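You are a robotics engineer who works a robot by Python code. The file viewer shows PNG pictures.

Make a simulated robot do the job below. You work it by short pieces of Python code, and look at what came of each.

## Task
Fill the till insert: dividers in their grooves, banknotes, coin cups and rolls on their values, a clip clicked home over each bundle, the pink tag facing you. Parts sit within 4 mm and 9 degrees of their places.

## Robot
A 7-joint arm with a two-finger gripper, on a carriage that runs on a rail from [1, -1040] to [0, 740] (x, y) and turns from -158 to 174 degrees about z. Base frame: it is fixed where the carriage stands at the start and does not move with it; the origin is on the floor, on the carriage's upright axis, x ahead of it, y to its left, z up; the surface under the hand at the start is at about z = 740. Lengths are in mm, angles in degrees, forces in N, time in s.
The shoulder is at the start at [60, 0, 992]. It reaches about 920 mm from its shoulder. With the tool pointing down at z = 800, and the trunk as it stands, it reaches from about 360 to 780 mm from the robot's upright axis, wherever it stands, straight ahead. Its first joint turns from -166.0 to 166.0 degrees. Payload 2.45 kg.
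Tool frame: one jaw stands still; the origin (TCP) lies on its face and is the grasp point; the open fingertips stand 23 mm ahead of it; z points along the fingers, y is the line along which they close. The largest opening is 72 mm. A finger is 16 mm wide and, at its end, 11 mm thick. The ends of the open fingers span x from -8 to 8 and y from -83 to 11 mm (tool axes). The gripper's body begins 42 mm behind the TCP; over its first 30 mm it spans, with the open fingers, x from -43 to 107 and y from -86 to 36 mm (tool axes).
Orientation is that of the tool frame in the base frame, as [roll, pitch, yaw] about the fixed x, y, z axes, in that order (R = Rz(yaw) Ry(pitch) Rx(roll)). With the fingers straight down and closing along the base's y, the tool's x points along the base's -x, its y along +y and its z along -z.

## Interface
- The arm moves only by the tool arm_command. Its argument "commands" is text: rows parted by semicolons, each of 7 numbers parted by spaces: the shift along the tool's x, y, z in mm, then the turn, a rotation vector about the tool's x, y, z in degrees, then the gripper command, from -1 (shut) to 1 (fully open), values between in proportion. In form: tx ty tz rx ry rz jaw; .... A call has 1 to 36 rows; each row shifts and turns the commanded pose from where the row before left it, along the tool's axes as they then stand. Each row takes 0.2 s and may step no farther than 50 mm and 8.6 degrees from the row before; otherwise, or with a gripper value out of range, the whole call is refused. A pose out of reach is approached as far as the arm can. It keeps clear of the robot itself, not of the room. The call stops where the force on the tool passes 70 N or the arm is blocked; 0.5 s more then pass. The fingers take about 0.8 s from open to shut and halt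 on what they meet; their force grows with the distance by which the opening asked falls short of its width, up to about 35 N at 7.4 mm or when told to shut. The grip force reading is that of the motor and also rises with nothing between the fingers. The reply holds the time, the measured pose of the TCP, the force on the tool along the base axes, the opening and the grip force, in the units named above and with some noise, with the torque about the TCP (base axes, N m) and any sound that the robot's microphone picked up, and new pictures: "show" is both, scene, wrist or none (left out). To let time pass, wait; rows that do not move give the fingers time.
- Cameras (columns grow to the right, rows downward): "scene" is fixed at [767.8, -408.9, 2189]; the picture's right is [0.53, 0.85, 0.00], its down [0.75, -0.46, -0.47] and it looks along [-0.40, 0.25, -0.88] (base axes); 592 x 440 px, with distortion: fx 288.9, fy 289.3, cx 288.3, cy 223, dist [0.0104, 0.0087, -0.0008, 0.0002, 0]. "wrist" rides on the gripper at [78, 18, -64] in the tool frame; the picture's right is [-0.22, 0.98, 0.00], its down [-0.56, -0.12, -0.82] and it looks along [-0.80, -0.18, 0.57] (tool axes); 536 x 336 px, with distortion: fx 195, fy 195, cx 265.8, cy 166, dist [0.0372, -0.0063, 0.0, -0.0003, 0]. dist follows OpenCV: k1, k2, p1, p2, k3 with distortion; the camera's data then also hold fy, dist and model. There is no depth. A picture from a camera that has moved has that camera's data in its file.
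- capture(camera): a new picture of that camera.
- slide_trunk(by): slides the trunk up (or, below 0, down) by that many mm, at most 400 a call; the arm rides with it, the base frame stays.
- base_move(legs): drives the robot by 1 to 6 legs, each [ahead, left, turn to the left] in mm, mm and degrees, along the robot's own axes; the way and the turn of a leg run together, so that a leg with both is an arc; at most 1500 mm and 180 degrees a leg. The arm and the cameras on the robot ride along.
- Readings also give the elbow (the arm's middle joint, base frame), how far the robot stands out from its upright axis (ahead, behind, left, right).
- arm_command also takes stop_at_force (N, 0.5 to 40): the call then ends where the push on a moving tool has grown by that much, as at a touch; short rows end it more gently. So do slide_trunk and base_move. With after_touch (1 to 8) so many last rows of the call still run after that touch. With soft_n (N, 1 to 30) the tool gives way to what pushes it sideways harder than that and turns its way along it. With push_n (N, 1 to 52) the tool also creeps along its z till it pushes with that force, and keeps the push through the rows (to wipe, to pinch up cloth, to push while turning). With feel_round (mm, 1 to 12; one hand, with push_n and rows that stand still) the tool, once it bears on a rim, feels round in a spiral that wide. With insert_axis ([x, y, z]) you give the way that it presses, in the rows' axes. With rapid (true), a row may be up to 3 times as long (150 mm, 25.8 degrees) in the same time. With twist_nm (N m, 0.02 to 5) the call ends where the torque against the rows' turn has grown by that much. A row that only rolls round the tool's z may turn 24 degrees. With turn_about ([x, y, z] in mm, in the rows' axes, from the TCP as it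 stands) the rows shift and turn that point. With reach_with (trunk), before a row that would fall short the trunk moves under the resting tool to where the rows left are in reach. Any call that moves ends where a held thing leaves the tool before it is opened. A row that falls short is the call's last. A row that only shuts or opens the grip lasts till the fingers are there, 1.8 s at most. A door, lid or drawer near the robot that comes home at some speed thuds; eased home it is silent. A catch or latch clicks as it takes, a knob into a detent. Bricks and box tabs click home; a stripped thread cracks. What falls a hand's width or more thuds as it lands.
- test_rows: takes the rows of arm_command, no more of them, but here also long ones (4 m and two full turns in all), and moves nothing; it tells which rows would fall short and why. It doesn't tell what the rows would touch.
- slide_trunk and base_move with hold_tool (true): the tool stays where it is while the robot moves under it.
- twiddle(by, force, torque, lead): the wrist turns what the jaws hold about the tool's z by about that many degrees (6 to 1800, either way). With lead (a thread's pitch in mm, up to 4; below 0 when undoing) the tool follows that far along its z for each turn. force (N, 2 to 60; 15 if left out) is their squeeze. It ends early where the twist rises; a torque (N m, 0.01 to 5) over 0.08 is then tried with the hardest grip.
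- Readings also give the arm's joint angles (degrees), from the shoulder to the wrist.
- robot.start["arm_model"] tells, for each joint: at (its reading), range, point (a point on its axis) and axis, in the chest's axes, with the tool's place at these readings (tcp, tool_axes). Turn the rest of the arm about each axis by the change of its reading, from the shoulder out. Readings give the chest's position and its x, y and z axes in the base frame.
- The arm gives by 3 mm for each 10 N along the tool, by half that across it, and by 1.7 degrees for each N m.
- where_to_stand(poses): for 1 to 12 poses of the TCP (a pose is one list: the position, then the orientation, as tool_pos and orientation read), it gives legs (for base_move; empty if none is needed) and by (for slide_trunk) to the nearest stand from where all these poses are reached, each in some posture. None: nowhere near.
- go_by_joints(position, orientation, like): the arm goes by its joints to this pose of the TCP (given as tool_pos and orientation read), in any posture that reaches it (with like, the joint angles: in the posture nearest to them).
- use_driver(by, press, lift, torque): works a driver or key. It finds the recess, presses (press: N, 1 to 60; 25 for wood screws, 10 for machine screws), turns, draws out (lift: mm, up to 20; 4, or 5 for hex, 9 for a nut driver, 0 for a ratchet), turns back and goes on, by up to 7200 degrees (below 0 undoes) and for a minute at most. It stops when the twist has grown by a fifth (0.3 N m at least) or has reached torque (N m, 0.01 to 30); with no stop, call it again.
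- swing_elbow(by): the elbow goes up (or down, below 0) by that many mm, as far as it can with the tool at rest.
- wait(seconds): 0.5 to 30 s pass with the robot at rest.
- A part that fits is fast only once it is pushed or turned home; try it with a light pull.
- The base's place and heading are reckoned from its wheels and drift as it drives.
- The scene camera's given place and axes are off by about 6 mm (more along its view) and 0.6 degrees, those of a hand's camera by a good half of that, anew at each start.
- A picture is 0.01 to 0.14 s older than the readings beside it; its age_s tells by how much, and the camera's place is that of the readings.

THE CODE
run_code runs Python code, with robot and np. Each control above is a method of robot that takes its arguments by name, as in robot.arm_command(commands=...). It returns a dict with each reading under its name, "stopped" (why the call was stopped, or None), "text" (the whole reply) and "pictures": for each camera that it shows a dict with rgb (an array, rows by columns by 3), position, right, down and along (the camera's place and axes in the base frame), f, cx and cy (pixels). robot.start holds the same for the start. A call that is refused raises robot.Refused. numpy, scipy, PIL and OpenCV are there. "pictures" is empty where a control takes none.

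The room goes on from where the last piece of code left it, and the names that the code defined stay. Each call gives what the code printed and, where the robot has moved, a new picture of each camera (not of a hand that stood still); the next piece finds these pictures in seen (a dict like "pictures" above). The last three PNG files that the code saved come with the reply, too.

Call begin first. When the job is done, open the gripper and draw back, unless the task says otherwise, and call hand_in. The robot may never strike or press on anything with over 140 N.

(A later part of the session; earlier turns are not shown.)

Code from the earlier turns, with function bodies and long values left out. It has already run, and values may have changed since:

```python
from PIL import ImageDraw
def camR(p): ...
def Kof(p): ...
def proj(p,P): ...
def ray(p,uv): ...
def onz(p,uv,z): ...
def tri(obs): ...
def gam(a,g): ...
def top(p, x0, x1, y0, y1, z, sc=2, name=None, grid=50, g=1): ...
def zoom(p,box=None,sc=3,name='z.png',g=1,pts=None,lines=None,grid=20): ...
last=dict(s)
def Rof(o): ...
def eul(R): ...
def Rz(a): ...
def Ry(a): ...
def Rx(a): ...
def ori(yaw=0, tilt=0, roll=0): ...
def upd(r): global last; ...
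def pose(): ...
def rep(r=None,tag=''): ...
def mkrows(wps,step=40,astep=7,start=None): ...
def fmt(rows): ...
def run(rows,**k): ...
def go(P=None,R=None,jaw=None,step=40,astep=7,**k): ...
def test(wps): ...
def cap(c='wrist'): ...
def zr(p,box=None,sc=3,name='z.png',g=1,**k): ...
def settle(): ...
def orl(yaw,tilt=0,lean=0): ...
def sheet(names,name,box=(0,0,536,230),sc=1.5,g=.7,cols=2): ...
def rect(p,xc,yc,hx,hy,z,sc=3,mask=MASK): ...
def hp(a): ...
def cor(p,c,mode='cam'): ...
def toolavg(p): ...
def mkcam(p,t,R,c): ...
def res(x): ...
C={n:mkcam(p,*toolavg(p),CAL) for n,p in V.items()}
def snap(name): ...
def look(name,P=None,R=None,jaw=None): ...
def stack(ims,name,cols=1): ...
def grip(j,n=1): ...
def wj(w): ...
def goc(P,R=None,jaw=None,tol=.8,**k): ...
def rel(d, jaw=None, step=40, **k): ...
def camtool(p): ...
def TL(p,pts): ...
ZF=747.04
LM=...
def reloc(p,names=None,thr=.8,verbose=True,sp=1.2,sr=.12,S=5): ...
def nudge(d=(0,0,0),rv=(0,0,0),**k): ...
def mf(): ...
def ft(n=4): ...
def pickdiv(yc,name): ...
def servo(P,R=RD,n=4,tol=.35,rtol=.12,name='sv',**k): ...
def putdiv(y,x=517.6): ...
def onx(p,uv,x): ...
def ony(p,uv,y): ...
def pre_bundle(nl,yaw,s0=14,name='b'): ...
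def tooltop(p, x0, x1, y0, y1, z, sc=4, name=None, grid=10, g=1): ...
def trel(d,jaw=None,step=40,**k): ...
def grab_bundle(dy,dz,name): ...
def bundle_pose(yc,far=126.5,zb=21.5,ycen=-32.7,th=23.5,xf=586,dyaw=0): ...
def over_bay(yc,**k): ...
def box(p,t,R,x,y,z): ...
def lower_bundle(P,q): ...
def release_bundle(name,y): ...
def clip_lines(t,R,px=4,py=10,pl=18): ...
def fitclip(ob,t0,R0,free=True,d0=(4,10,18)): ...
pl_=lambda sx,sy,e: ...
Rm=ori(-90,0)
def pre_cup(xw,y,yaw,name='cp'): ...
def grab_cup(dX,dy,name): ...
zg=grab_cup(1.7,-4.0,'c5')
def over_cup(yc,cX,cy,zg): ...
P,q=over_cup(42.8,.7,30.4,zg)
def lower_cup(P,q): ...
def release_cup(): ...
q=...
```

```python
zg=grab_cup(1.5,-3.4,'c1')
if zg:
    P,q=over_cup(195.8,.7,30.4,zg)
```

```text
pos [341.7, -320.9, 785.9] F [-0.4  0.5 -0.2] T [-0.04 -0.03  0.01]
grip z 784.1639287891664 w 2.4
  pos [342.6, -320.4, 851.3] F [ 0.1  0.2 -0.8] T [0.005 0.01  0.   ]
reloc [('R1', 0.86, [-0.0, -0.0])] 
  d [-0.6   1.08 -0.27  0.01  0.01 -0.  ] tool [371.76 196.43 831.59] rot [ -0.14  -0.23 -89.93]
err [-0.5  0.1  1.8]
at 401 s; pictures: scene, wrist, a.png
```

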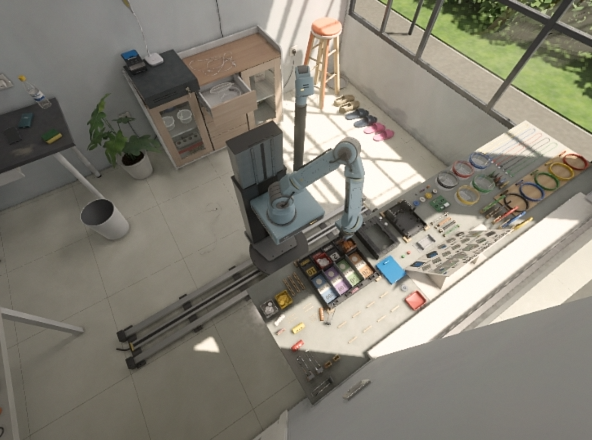

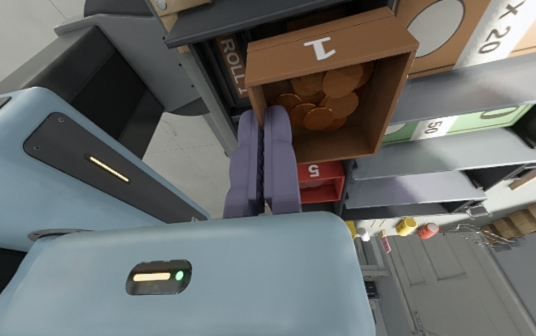

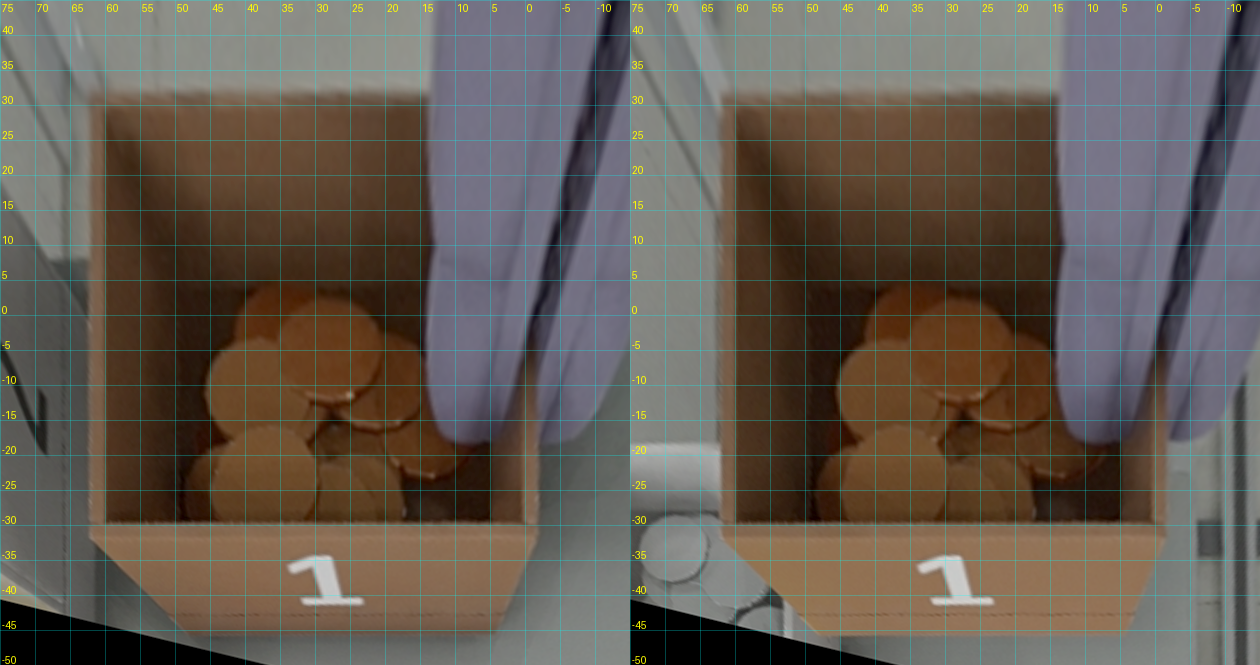

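```python
def lower_cup(P,q):
    e=P-q['tool'][0]; r=rel([e[0]*.7,e[1]*.7,-3]); r=rel([0,0,e[2]+3+14],step=4,stop_at_force=4)
    if r['stopped']: ft(1); return False
    settle(); q=reloc(snap('sv')); e=P-q['tool'][0]; print('err',np.round(e,1))
    if np.abs(e[:2]).max()>.8: nudge((e[0]*.7,e[1]*.7,-1))
    r=rel([0,0,-18],step=2,stop_at_force=4); ft(1); q=reloc(snap('sv'))
    return abs(q['tool'][0][2]-P[2])<3
P[1]=195.9
if lower_cup(P,q):
    release_cup(); p=pre_cup(422.7,-234.3,0)
```

```text
reloc [('R1', 0.91, [-0.0, 0.0])] 
  d [-0.51  0.13  0.08  0.    0.01 -0.  ] tool [371.55 196.44 806.91] rot [ -0.16  -0.22 -89.91]
err [ -0.3  -0.5 -15.5]
STOPPED stopped in row 9: the force on the tool changed by as much as was asked; the commanded pose now lies on the row's line, as far along as the tool got
  pos [371.7, 195.8, 792.7] F [-0.3  0.3  0.1] T [0.01 0.01 0.02]
reloc [('R1', 0.81, [0.0, -0.0])] 
  d [ 0.25  0.59 -0.49  0.   -0.   -0.  ] tool [371.39 196.49 791.83] rot [ -0.07  -0.24 -89.9 ]
[ 427.5 -232.8  802.1]
at 413 s; pictures: scene, wrist, a.png
```

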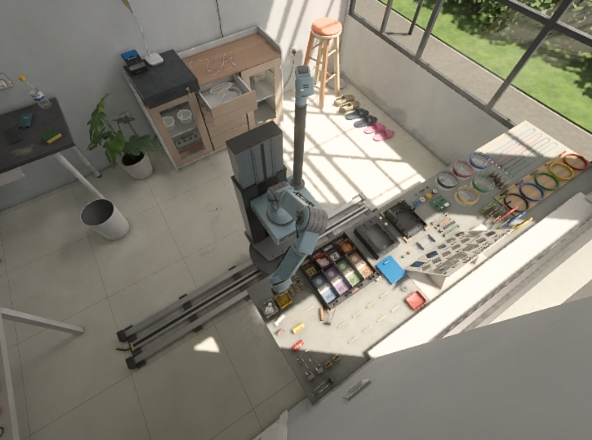

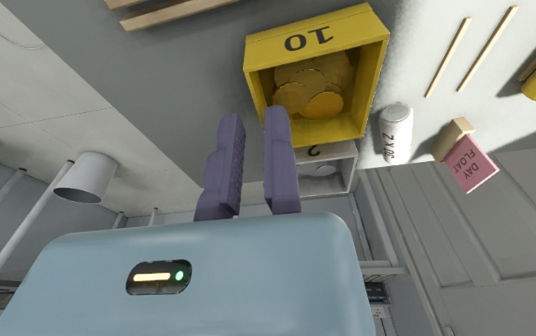

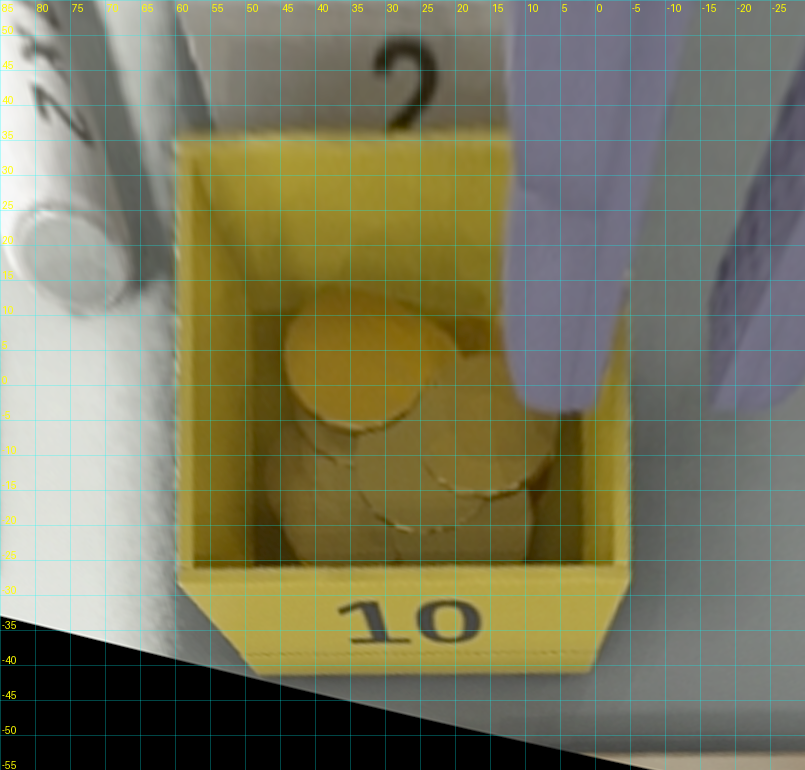

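```python
C['cp']['tool']=(C['cp']['tool'][0]-[0,0,1.5],C['cp']['tool'][1])
zg=grab_cup(3.0,-2.2,'c10')
if zg:
    P,q=over_cup(-34,.3,30.4,zg)
```

```text
pos [426.6, -238.4, 784.6] F [-0.2 -0.2  0.1] T [0.01 0.03 0.01]
grip z 784.040672333303 w 2.2
  pos [424.6, -235.5, 850.3] F [ 0.1  0.1 -1.2] T [-0.01   0.05  -0.005]
reloc [] 
  d [0. 0. 0. 0. 0. 0.] tool [371.67 -33.96 832.93] rot [ -0.25   0.43 -89.86]
err [-0.4  0.3  0.3]
at 425 s; pictures: scene, wrist, a.png
```

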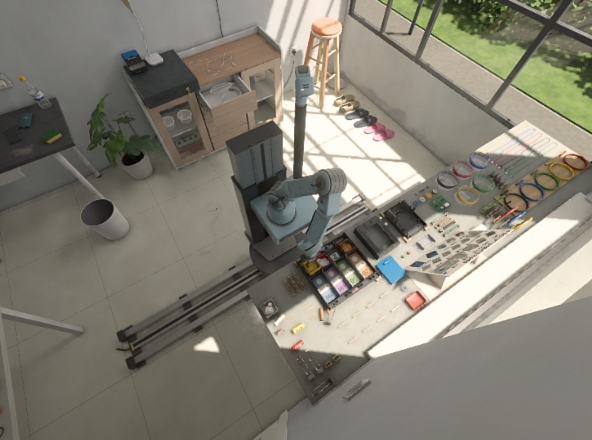

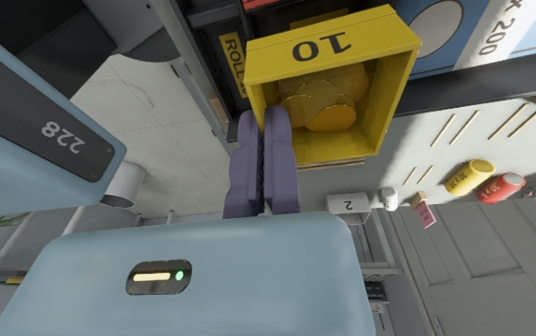

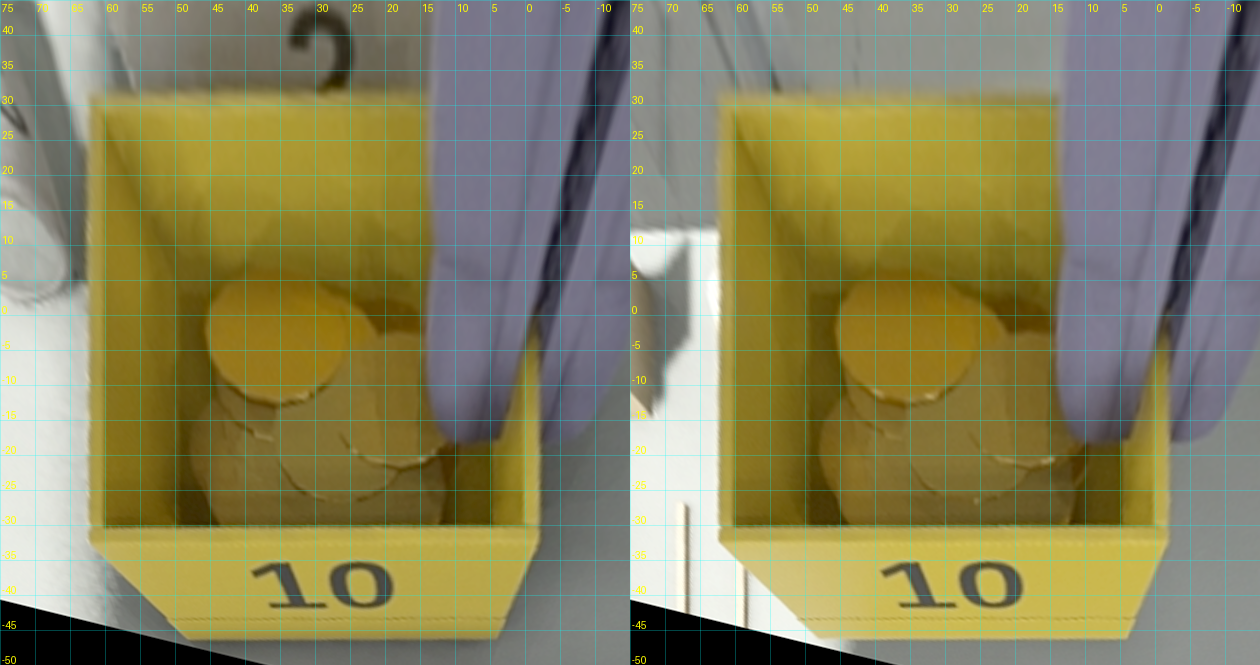

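```python
for n,y,ref in (('R1h',196,'f2'),('R2h',119,'f2'),('R5h',42.5,'f2'),('R10h',-34,'f1')): LM[n]=(ref,349,y+13,ZF,6,10)
q=reloc(C['sv']); P[1]=-34.2
if lower_cup(P,q):
    release_cup(); p=pre_cup(422.7,-317.3,0)
```

```text
reloc [('R10h', 0.87, [-0.0, 0.0])] 
  d [-0.69  0.02  0.15  0.    0.01  0.  ] tool [370.99 -33.94 833.08] rot [ -0.25   0.43 -89.85]
reloc [('R10', 0.83, [0.2, -0.0]), ('R10h', 0.95, [-0.2, -0.0])] 
  d [-0.14  0.42 -0.02  0.01  0.    0.01] tool [372.7  -35.37 804.61] rot [ -0.25   0.46 -89.8 ]
err [ -1.4   1.2 -13.4]
STOPPED stopped in row 9: the force on the tool changed by as much as was asked; the commanded pose now lies on the row's line, as far along as the tool got
  pos [371.7, -34.5, 792.3] F [-0.1  0.2  0.2] T [-0.02 -0.05  0.  ]
reloc [('R10h', 0.96, [0.0, -0.0])] 
  d [ 0.48  0.08 -0.21  0.   -0.   -0.  ] tool [371.   -35.48 791.44] rot [ -0.15   0.13 -89.78]
[ 426.2 -317.   801.7]
at 439 s; pictures: scene, wrist, a.png
```

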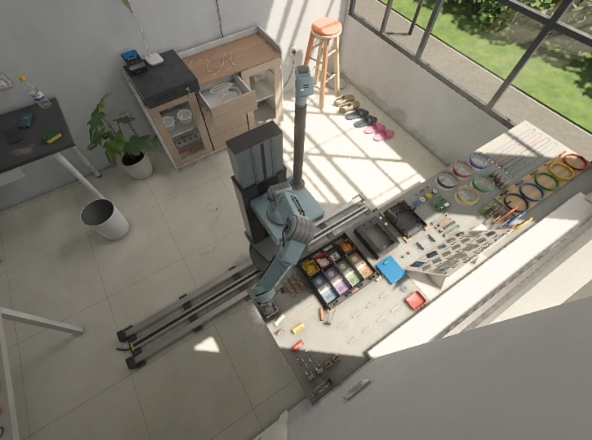

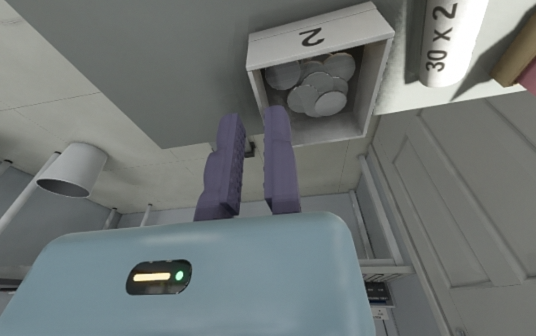

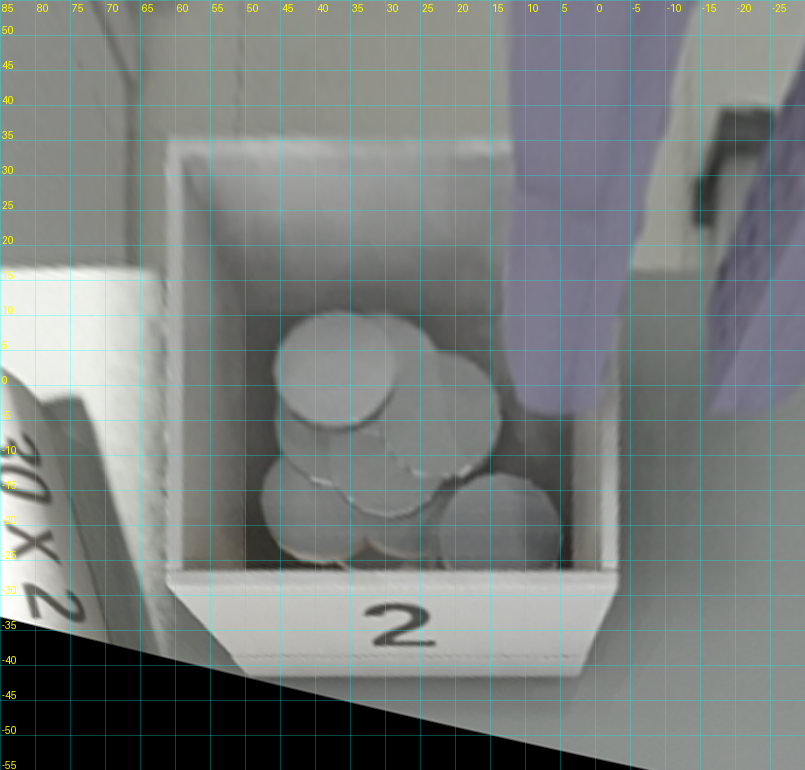

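```python
trel([0,2.2,0])
zg=grab_cup(2.2,-3.3,'c2')
if zg:
    P,q=over_cup(119.2,.3,30.4,zg)
```

```text
pos [425.9, -318.8, 783.7] F [-0.2 -0.3 -0. ] T [ 0.   -0.03 -0.01]
grip z 782.9321798473686 w 2.3
  pos [425.8, -318.1, 848.9] F [-0.1  0.1 -1.2] T [0.005 0.045 0.025]
reloc [('R2', 0.86, [0.0, 0.0]), ('R2h', 0.96, [0.0, -0.1])] 
  d [ 0.29  0.62 -0.23  0.01 -0.   -0.  ] tool [371.32 120.76 830.62] rot [ -0.23  -0.31 -90.01]
err [-0.  -1.3  1.5]
at 453 s; pictures: scene, wrist, a.png
```

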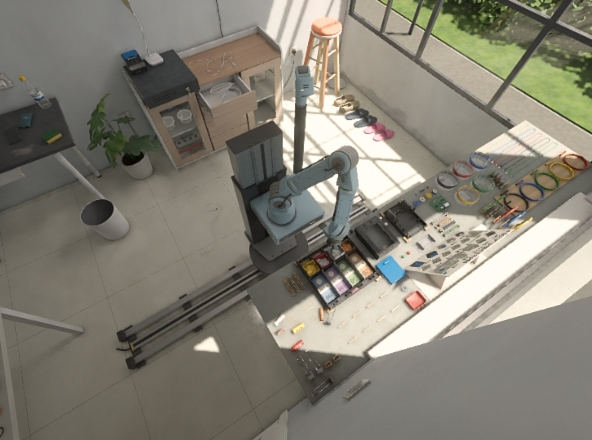

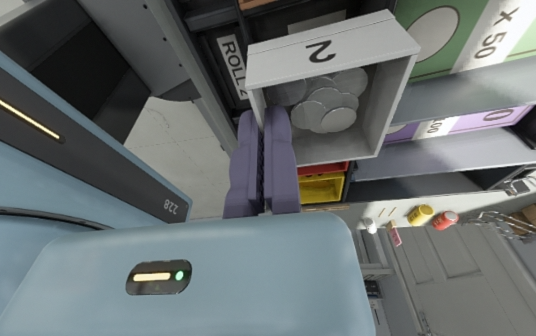

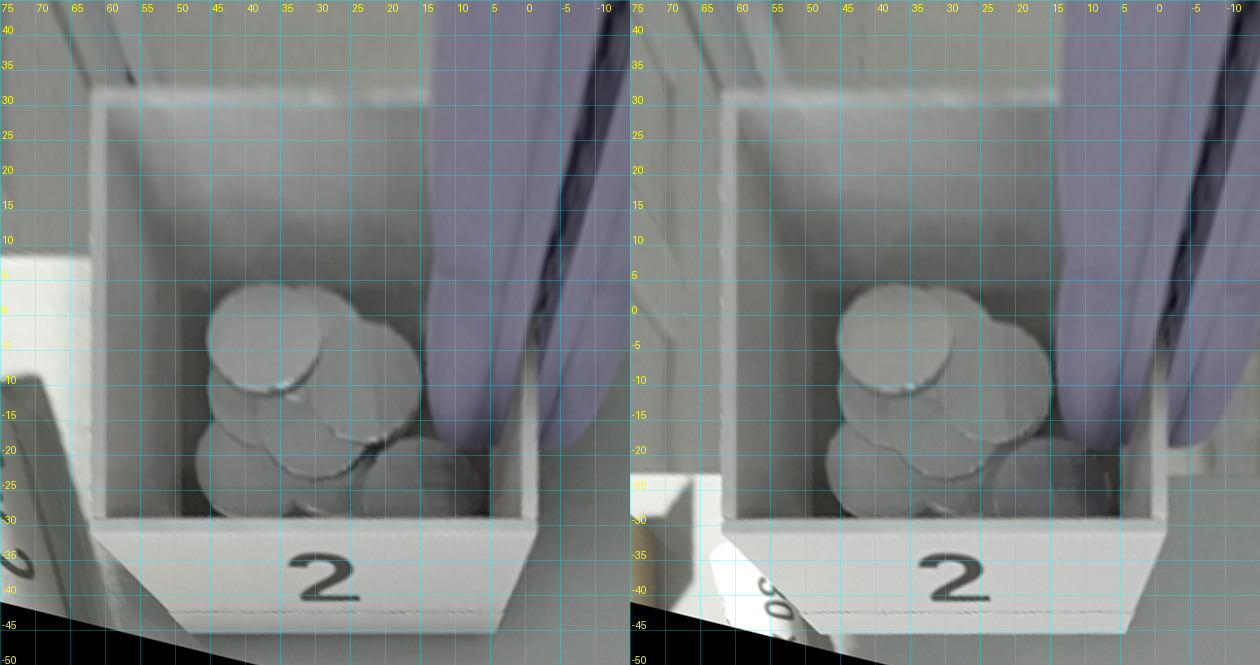

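```python
P[1]=119.2+.8
if lower_cup(P,q):
    release_cup(); go([400,100,880],ori(-45,15),jaw=1)
    C['cups1']=reloc(look('cups1',[385,130,865],ori(0,38))); C['cups2']=reloc(look('cups2',[385,-10,865],ori(0,38)))
    stack([top(C[n],315,450,-85,245,782,4,None,10,.6) for n in ['cups1','cups2']],'a.png',1)
```

```text
reloc [('R2', 0.86, [0.0, 0.0]), ('R2h', 0.96, [-0.0, -0.0])] 
  d [ 0.14 -0.   -0.01  0.   -0.    0.  ] tool [371.32 121.59 804.43] rot [ -0.14  -0.4  -90.02]
err [ -0.   -1.6 -14.3]
STOPPED stopped in row 9: the force on the tool changed by as much as was asked; the commanded pose now lies on the row's line, as far along as the tool got
  pos [372.9, 120.5, 791.0] F [0.3 0.1 0.3] T [0.04 0.   0.02]
reloc [('R2', 0.93, [-0.0, 0.0]), ('R2h', 0.98, [0.0, -0.0])] 
  d [-0.11 -0.22  0.21 -0.    0.   -0.  ] tool [372.27 119.89 791.18] rot [ -0.11  -0.34 -90.01]
cups1 t 466.3 pos [385.1, 128.0, 866.0] ori [179.7, -38.3, 179.7] F [-0.2, 0.0, 0.9] T [-0.01, 0.0, 0.01] w 71.9 gf 0.0 stop None
   >> mean force: [0.11, 0.26, -0.34]
   >> joints allow a turn about the tool's z of: [300.0, -210.0]
reloc [('R1', 0.95, [0.0, -0.1]), ('R5', 0.93, [0.0, 0.0]), ('R10', 0.96, [0.0, 0.1]), ('R1h', 0.99, [-0.0, 0.0]), ('R2h', 0.98, [0.0, 0.0]), ('R5h', 0.98, [0.0, -0.0]), ('R10h', 0.94, [-0.0, -0.0])] 
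  d [ 0.05  0.7  -0.52  0.02 -0.    0.01] tool [384.1  128.85 865.21] rot [ 0.42 38.27 -0.37]
cups2 t 468.0 pos [383.8, -8.3, 866.7] ori [-179.9, -37.8, 179.9] F [0.1, 0.4, -0.7] T [-0.02, 0.0, -0.02] w 71.9 gf 0.0 stop None
   >> mean force: [0.38, -0.11, -0.43]
   >> joints allow a turn about the tool's z of: [330.0, -190.0]
reloc [('R2', 0.96, [0.0, -0.1]), ('R5', 0.94, [-0.0, 0.1]), ('R2h', 0.98, [0.0, 0.1]), ('R5h', 0.97, [0.0, -0.0])] 
  d [ 0.24  0.03  0.19  0.01 -0.    0.  ] tool [383.1   -8.24 866.56] rot [-0.04 37.78  0.02]
at 468 s; pictures: scene, wrist, a.png
```

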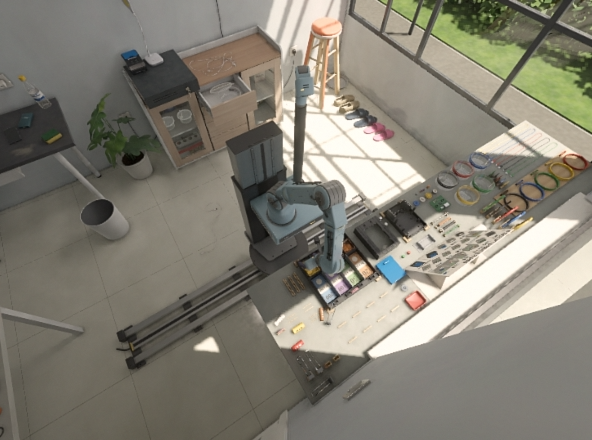

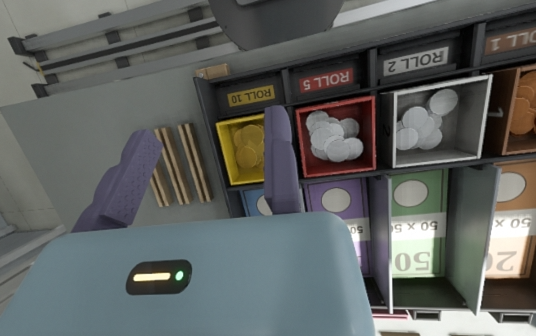

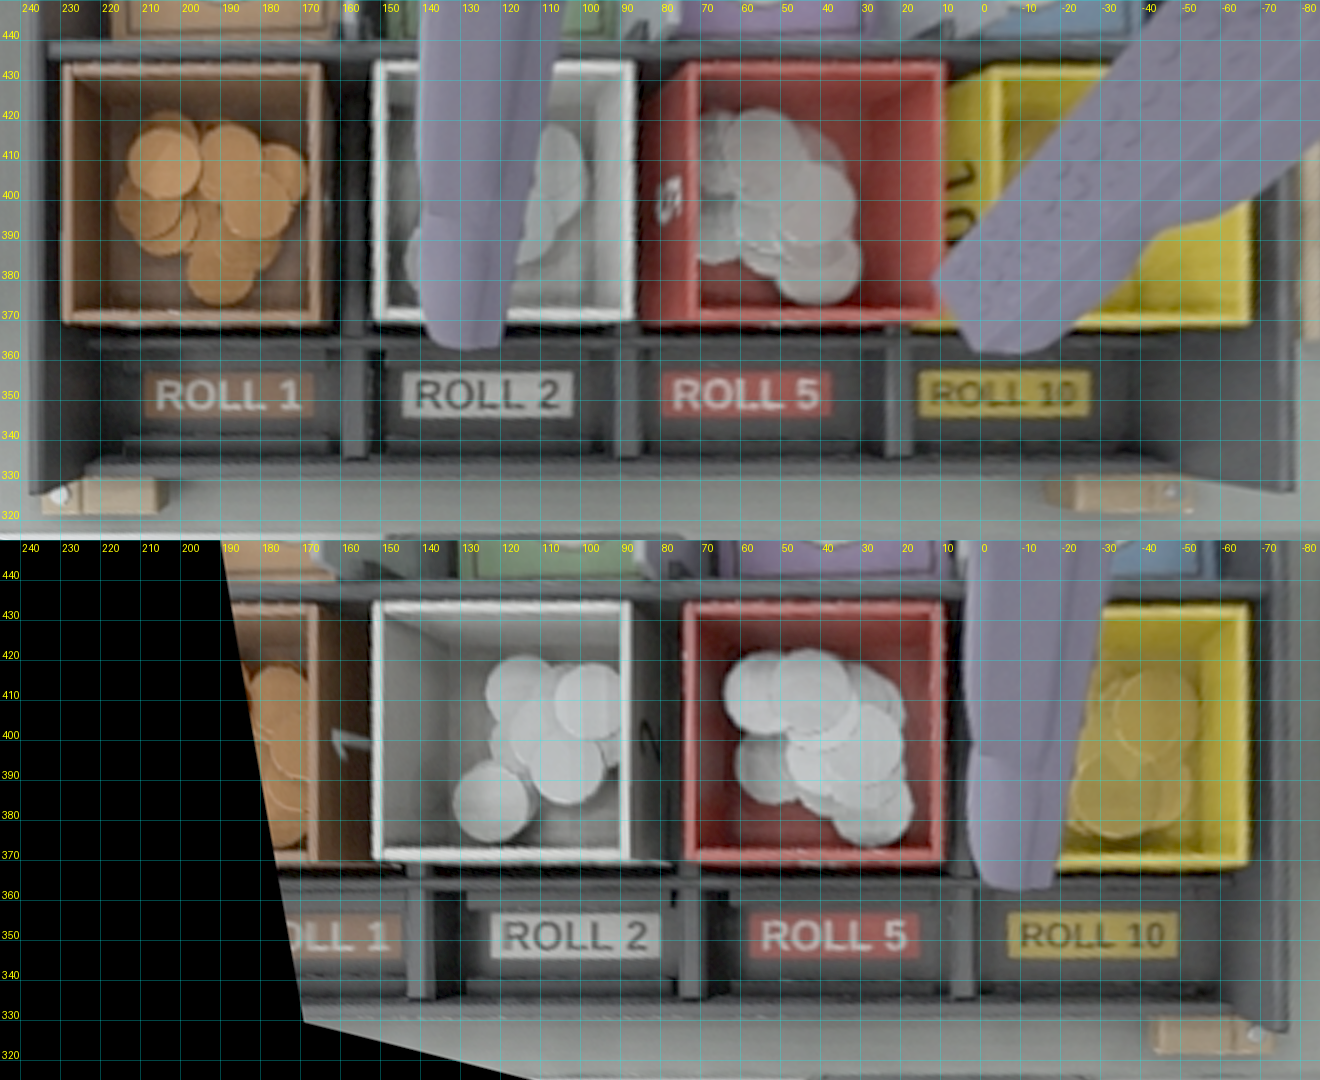

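```python
stack([top(C[n],315,375,60,160,760,7,None,5,.45) for n in ['f1','f3','t8','t5']],'c.png',2)
go([480,-150,880],ori(0,25))
look('r1',[560,-200,835],ori(0,30))
look('r2',[640,-270,840],ori(0,20))
stack([top(C[n],490,690,-340,-85,751,3,None,10,1.2) for n in ['r1','r2','d5','c4']],'a.png',2)
```

```text
r1 t 471.1 pos [561.4, -200.2, 832.1] ori [-180.0, -29.8, -179.9] F [0.2, 0.5, 1.4] T [-0.01, -0.01, -0.01] w 71.9 gf 0.1 stop None
   >> mean force: [-0.11, -0.08, 0.09]
   >> joints allow a turn about the tool's z of: [310.0, -140.0]
r2 t 472.7 pos [637.4, -268.3, 841.0] ori [180.0, -20.0, -179.8] F [0.2, -0.6, -0.1] T [0.0, -0.01, 0.0] w 71.9 gf 0.0 stop None
   >> mean force: [-0.03, 0.02, -0.09]
   >> joints allow a turn about the tool's z of: [300.0, -130.0]
at 473 s; pictures: scene, wrist, c.png, a.png
```

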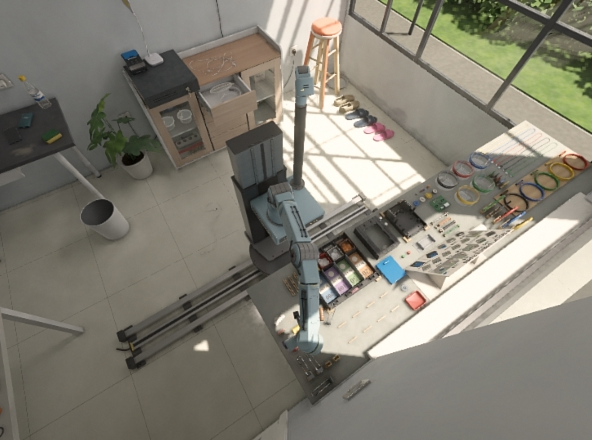

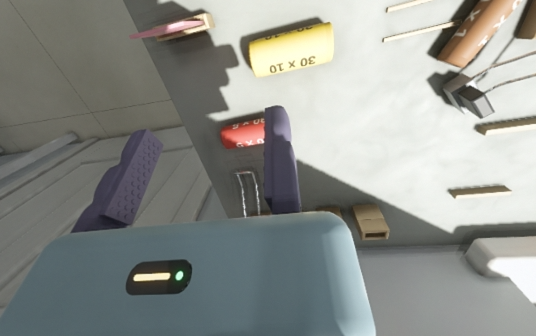

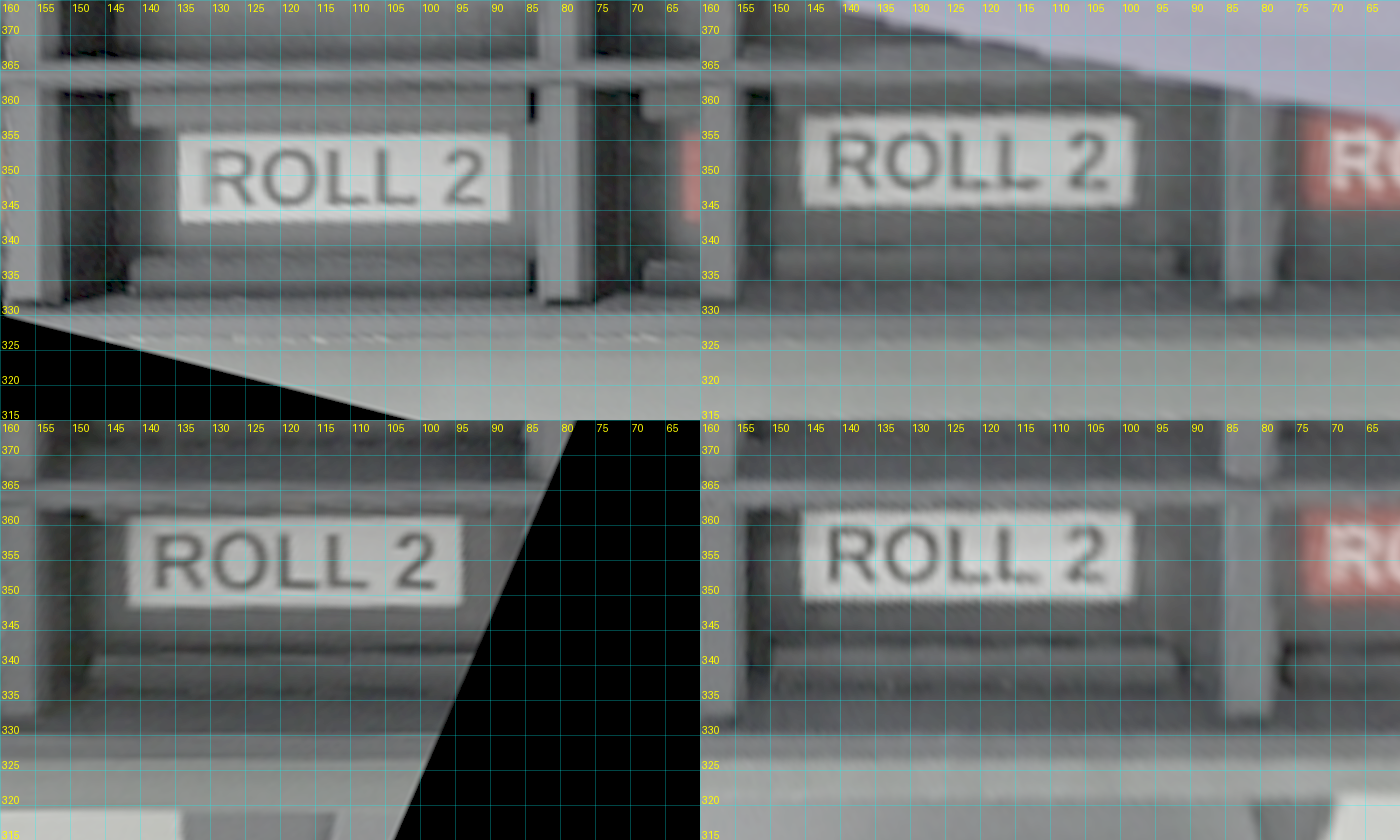

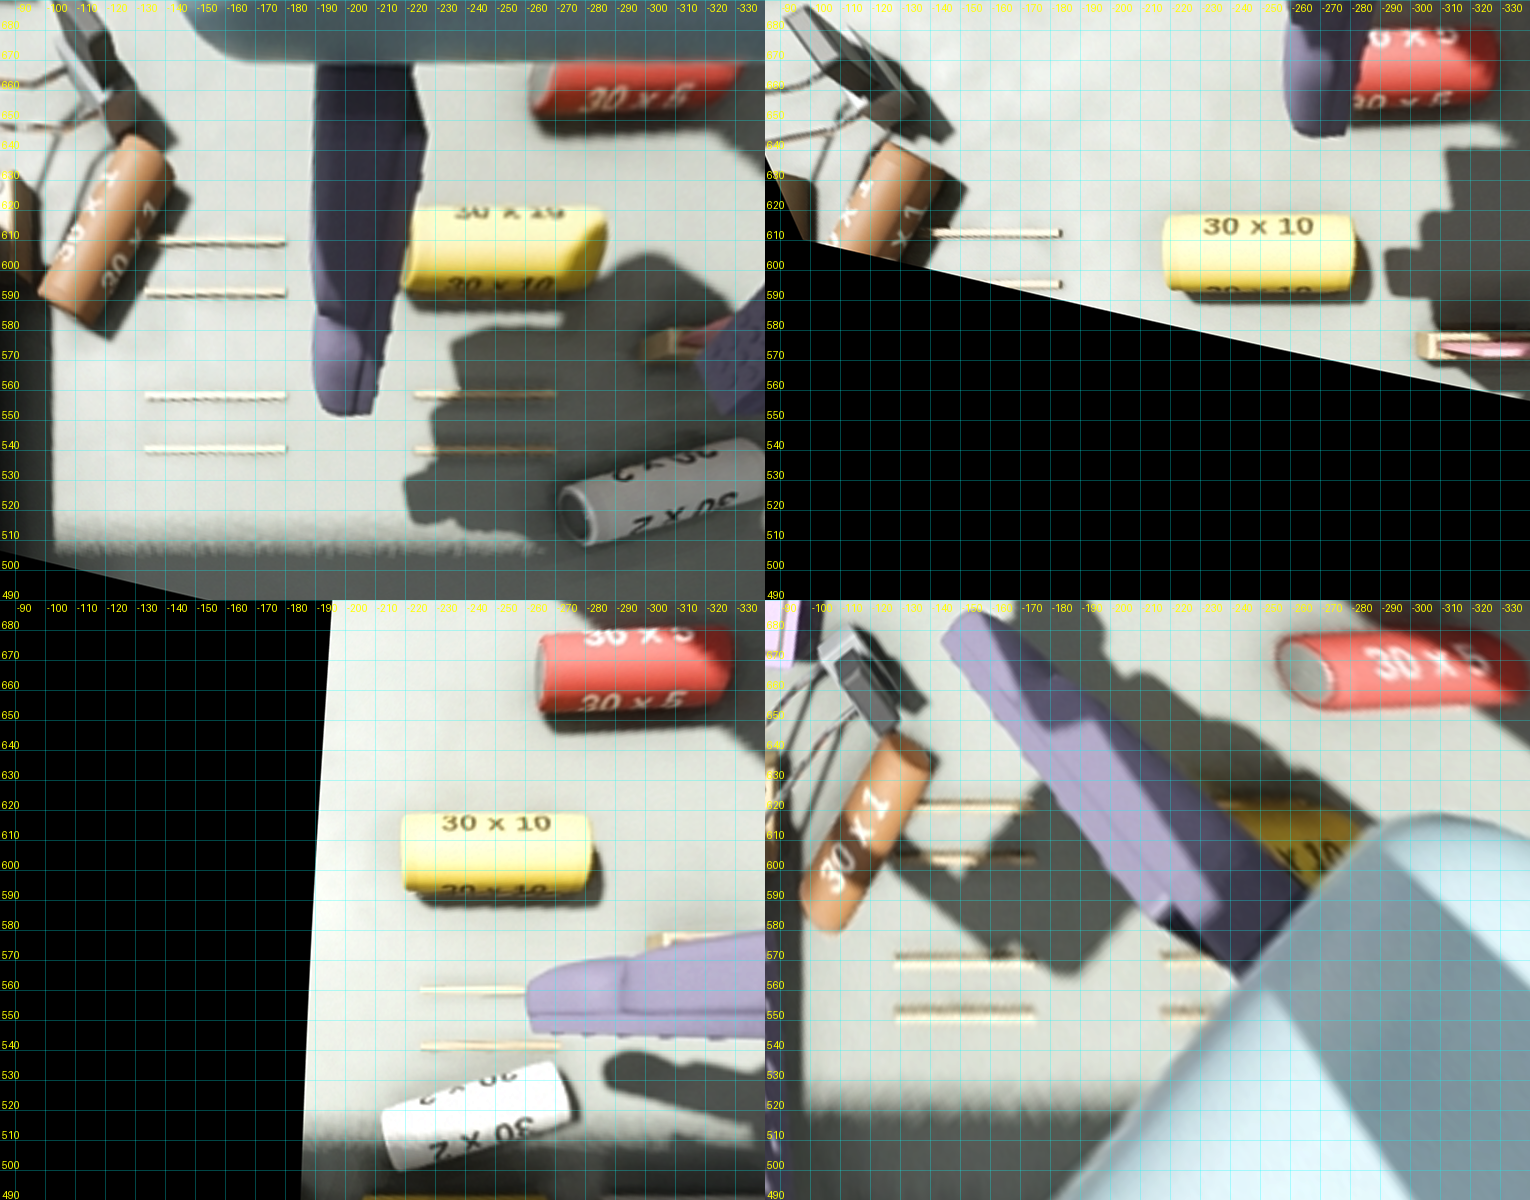

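```python
names=['d5','dv1h','dvdone','b200done','f4','c5g','c10h','c2g','c2h','r1']
ims=[]
for n in names:
    im=top(C[n],470,590,-380,-190,751,2,None,20,1); ImageDraw.Draw(im).text((300,220),n,fill=(255,0,0)); ims.append(im)
stack(ims,'a.png',4)
go([540,-280,850],ori(-75,15)); p=look('r3',[535,-300,825],ori(-75,15))
top(p,470,600,-380,-240,751,5,'b.png',10,1)
```

```text
r3 t 476.5 pos [533.2, -299.8, 824.1] ori [-179.8, -15.3, 105.3] F [0.3, 0.5, -0.5] T [0.0, -0.01, 0.02] w 71.9 gf 0.1 stop None
   >> mean force: [0.14, -0.42, -0.12]
   >> joints allow a turn about the tool's z of: [250.0, -220.0]
at 477 s; pictures: scene, wrist, a.png, b.png
```

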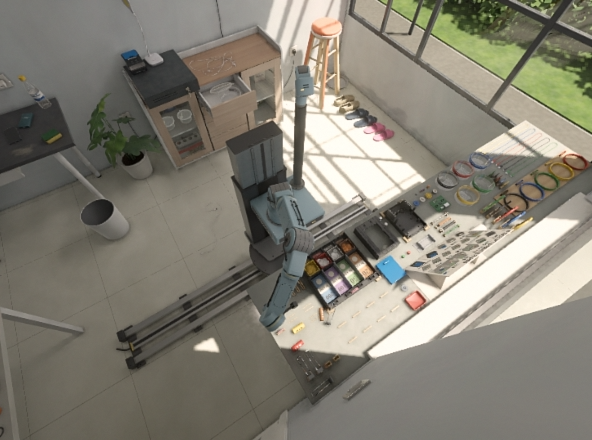

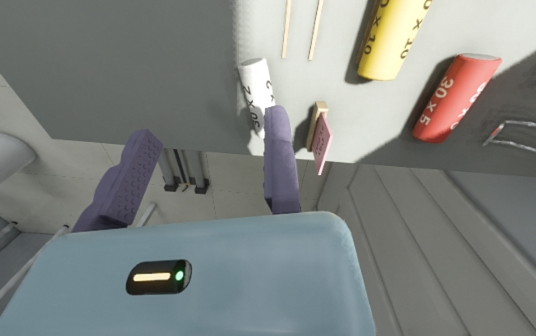

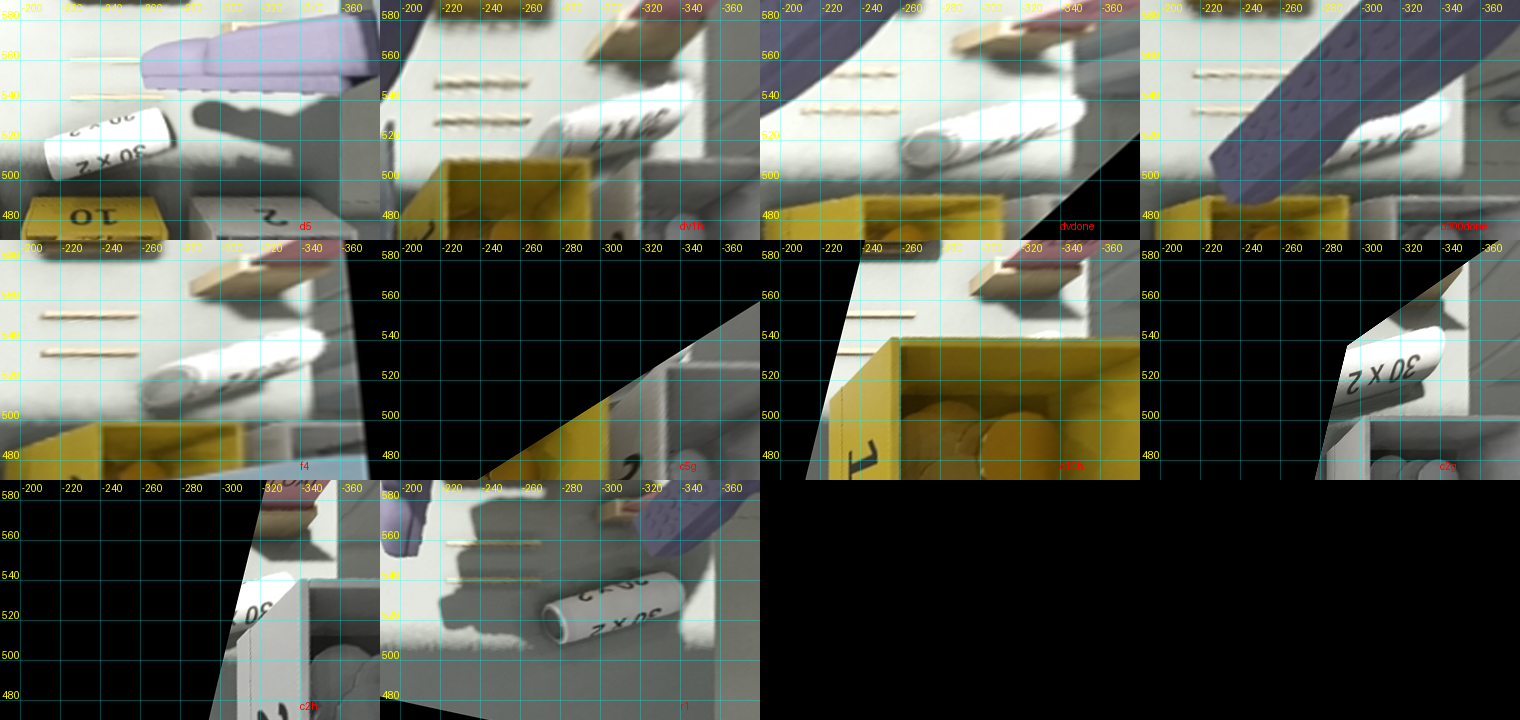

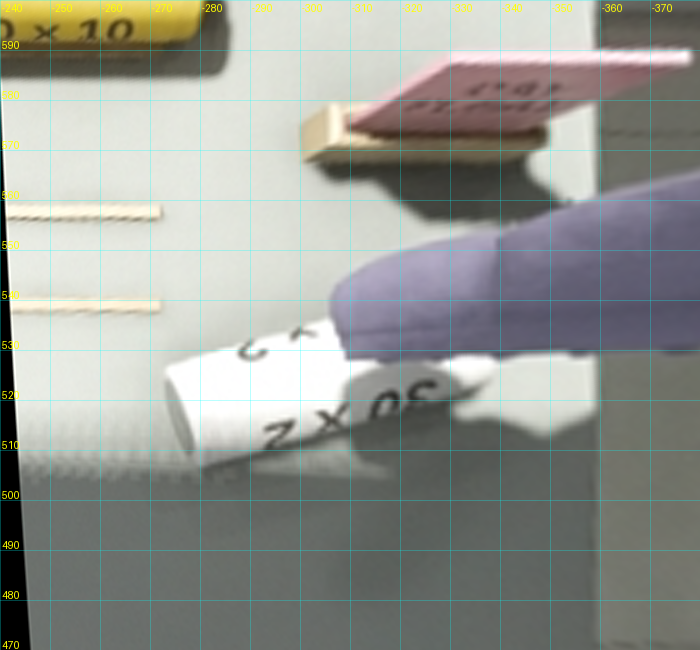

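```python
p=C['closed']; q=dict(p); t,R=p['tool']; q['position']=R.T@(p['position']-t)
for k in('right','down','along'): q[k]=R.T@p[k]
for uv in [(282,106),(286,112),(289,121),(290.5,130),(290.5,140),(292,146),(295,165),(298,190),(300,210)]: print(uv,np.round(onx(q,uv,-8),1),np.round(onx(q,uv,-5),1))
for uv in [(247.5,112),(245.5,120),(244.5,132),(245.5,145),(240,149),(237.5,168),(238.5,186),(234,197),(231.5,215)]: print(uv,np.round(onx(q,uv,8),1))
def pre_roll(c,yaw,d,name='rl',zt=795):
    R=ori(-90+yaw,0); P=np.array([c[0],c[1],0])+Rz(yaw)@np.array([d/2+3,0,0])
    go([P[0],P[1],835],R,jaw=wj(d+10)); go([P[0],P[1],zt],R); settle(); p=snap(name); t=p['tool'][0]; print(np.round(t,1))
    tooltop(p,-50,55,-50,30,t[2]-(740+d/2),7,'a.png',5,1); return p
p=pre_roll((526,-305.2),17,21.5,zt=800)
```

```text
(282, 106) [-8.   9.4 41. ] [-5.   9.7 37.2]
(286, 112) [-8.  11.7 34.5] [-5.  11.9 30.9]
(289, 121) [-8.  13.  25.9] [-5.  13.2 22.6]
(290.5, 130) [-8.  13.4 18.1] [-5.  13.5 15.2]
(290.5, 140) [-8.  12.8 10.4] [-5.  13.   7.7]
(292, 146) [-8.  13.4  5.8] [-5.  13.5  3.3]
(295, 165) [-8.  13.9 -7.1] [-5.  14.  -9.2]
(298, 190) [ -8.   14.1 -21.6] [ -5.   14.2 -23.1]
(300, 210) [ -8.   14.  -31.5] [ -5.   14.1 -32.7]
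(247.5, 112) [ 8.  -8.2 21. ]
(245.5, 120) [ 8.  -9.  14.8]
(244.5, 132) [ 8.  -9.   5.9]
(245.5, 145) [ 8.  -7.9 -3. ]
(240, 149) [  8.  -10.5  -5. ]
(237.5, 168) [  8.  -10.8 -15.9]
(238.5, 186) [  8.   -9.6 -25.2]
(234, 197) [  8.  -11.1 -30.1]
(231.5, 215) [  8.  -11.3 -37.6]
[ 538.8 -301.7  797.8]
at 479 s; pictures: scene, wrist, a.png
```

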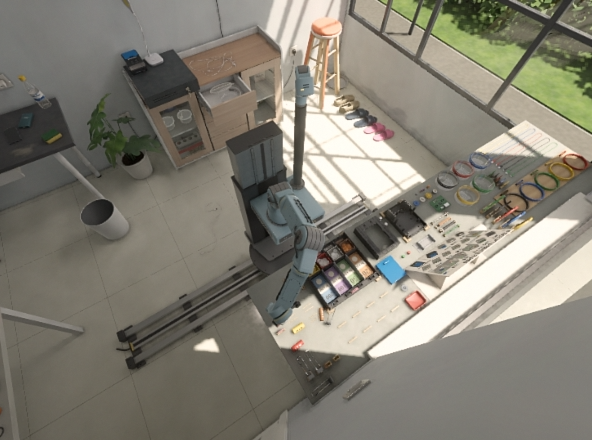

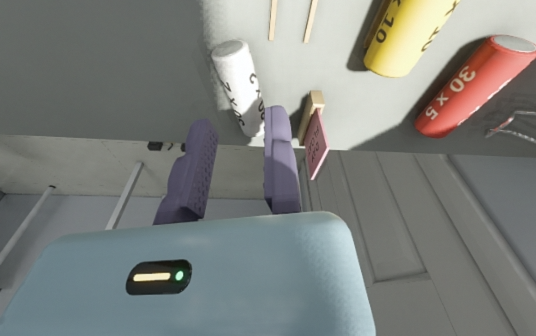

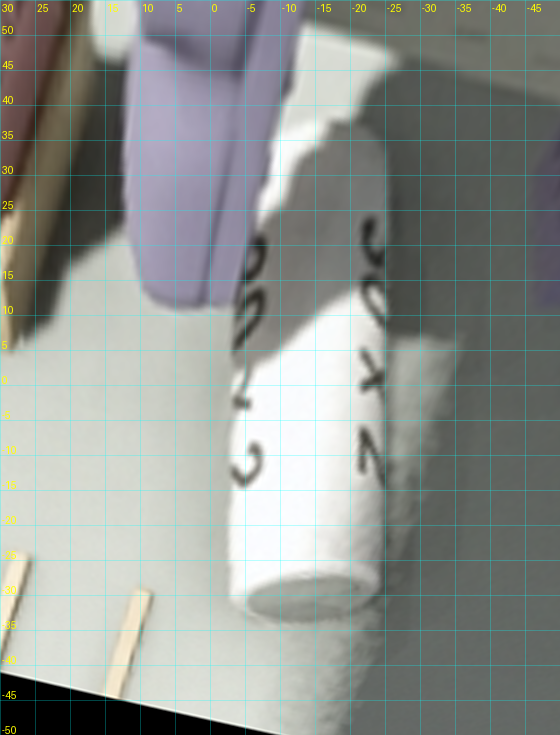

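```python
def grab_roll(dX,dy,d,name,under=3.2):
    z=C['rl']['tool'][0][2]; zt=740+d/2-under+23
    trel([-dX,0,0]); r=trel([0,0,z-zt],step=4,stop_at_force=3.5)
    if r['stopped']: return None
    settle(); z=snap('x')['tool'][0][2]; z=(z+last['tool_pos'][2]-.7)/2; print('z',z,zt)
    trel([0,dy,max(-2,min(2,z-zt))*.7]); grip(wj(d+2.5)); grip(-1); ft(1); p=snap(name+'g'); zg=p['tool'][0][2]; print('grip z',zg,'w',last['gripper_width'])
    rel([0,0,10],step=3); rel([0,0,70],step=25); ft(1); p2=snap(name+'h')
    stack([tooltop(q,-50,55,-45,20,zg-740-d/2,7,None,5,1) for q in (p,p2)],'a.png',2); return zg
zg=grab_roll(-1.2,-3.3,21.2,'r2')
```

```text
z 770.777668083003 770.4
  pos [536.7, -302.6, 772.3] F [-0.6 -0.3 -0.1] T [0.03 0.01 0.02]
grip z 771.646981487278 w 19.8
  pos [535.8, -302.0, 852.5] F [ 0.1 -0.3 -1.2] T [-0.01  0.    0.  ]
at 486 s; pictures: scene, wrist, a.png
```

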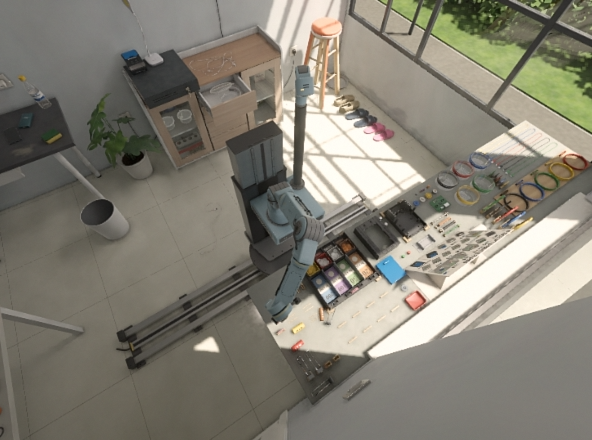

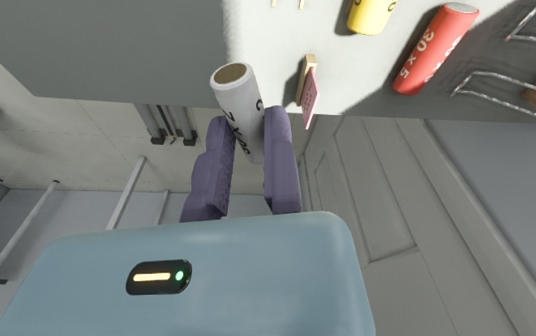

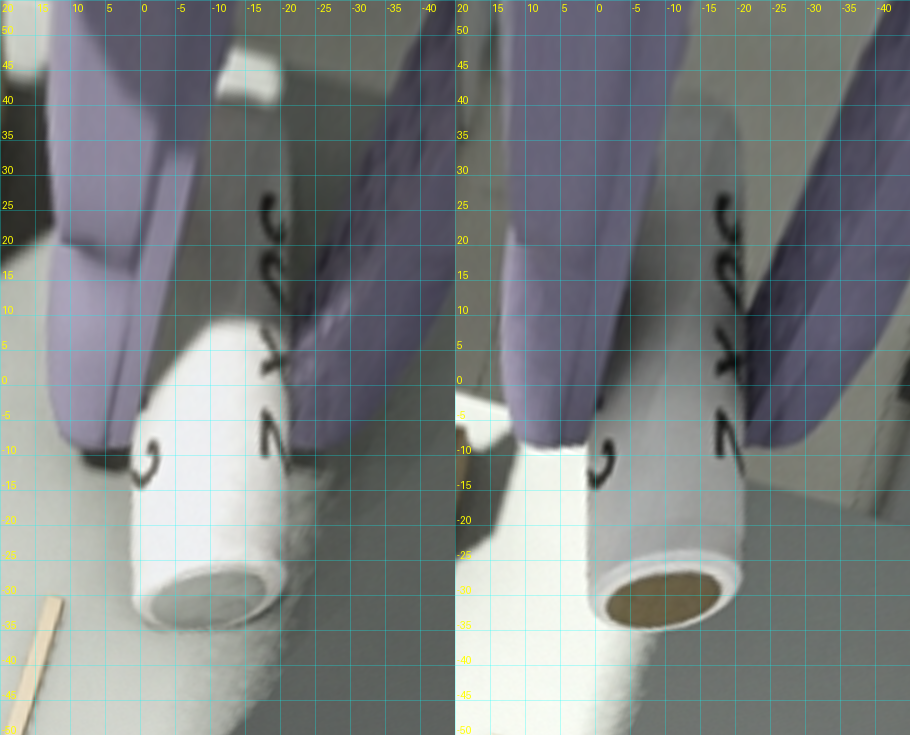

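```python
def over_roll(xc,yc,cX,cy,R=Rm):
    P=np.array([xc-cy,yc+cX,783.8]); p0,_=pose()
    go([p0[0]-40,p0[1],860],R); go([P[0],P[1],850],R); go(P+[0,0,36],R,step=20); settle(); q=reloc(snap('sv')); e=P+[0,0,36]-q['tool'][0]; print('err',np.round(e,1))
    nudge((e[0]*.8,e[1]*.8,-6)); settle(); q=reloc(snap('sv')); print('err',np.round(P-q['tool'][0],1)); return P,q
for n,y,ref in (('K1',196,'cups1'),('K2',120,'cups2'),('K5',42.5,'cups2')): LM[n]=(ref,402,y,782,34,34)
LM.pop('1');LM.pop('2');LM.pop('5');LM.pop('10'); 
for n in ('K1','K2','K5'): LM.pop(n)
P,q=over_roll(345.5,119.2,-.8,-9.8)
stack([top(q,320,390,60,170,782,6,None,5,.6),top(q,320,390,60,170,760,6,None,5,.6)],'a.png',2)
```

```text
reloc [('R2h', 0.93, [-0.0, -0.0])] 
  d [ 0.07  1.26 -0.43  0.01 -0.   -0.  ] tool [353.22 118.12 817.33] rot [  0.27   0.05 -89.7 ]
err [2.1 0.3 2.5]
reloc [] 
  d [0. 0. 0. 0. 0. 0.] tool [354.83 117.86 810.59] rot [  0.31   0.07 -89.73]
err [  0.5   0.5 -26.8]
at 492 s; pictures: scene, wrist, a.png
```

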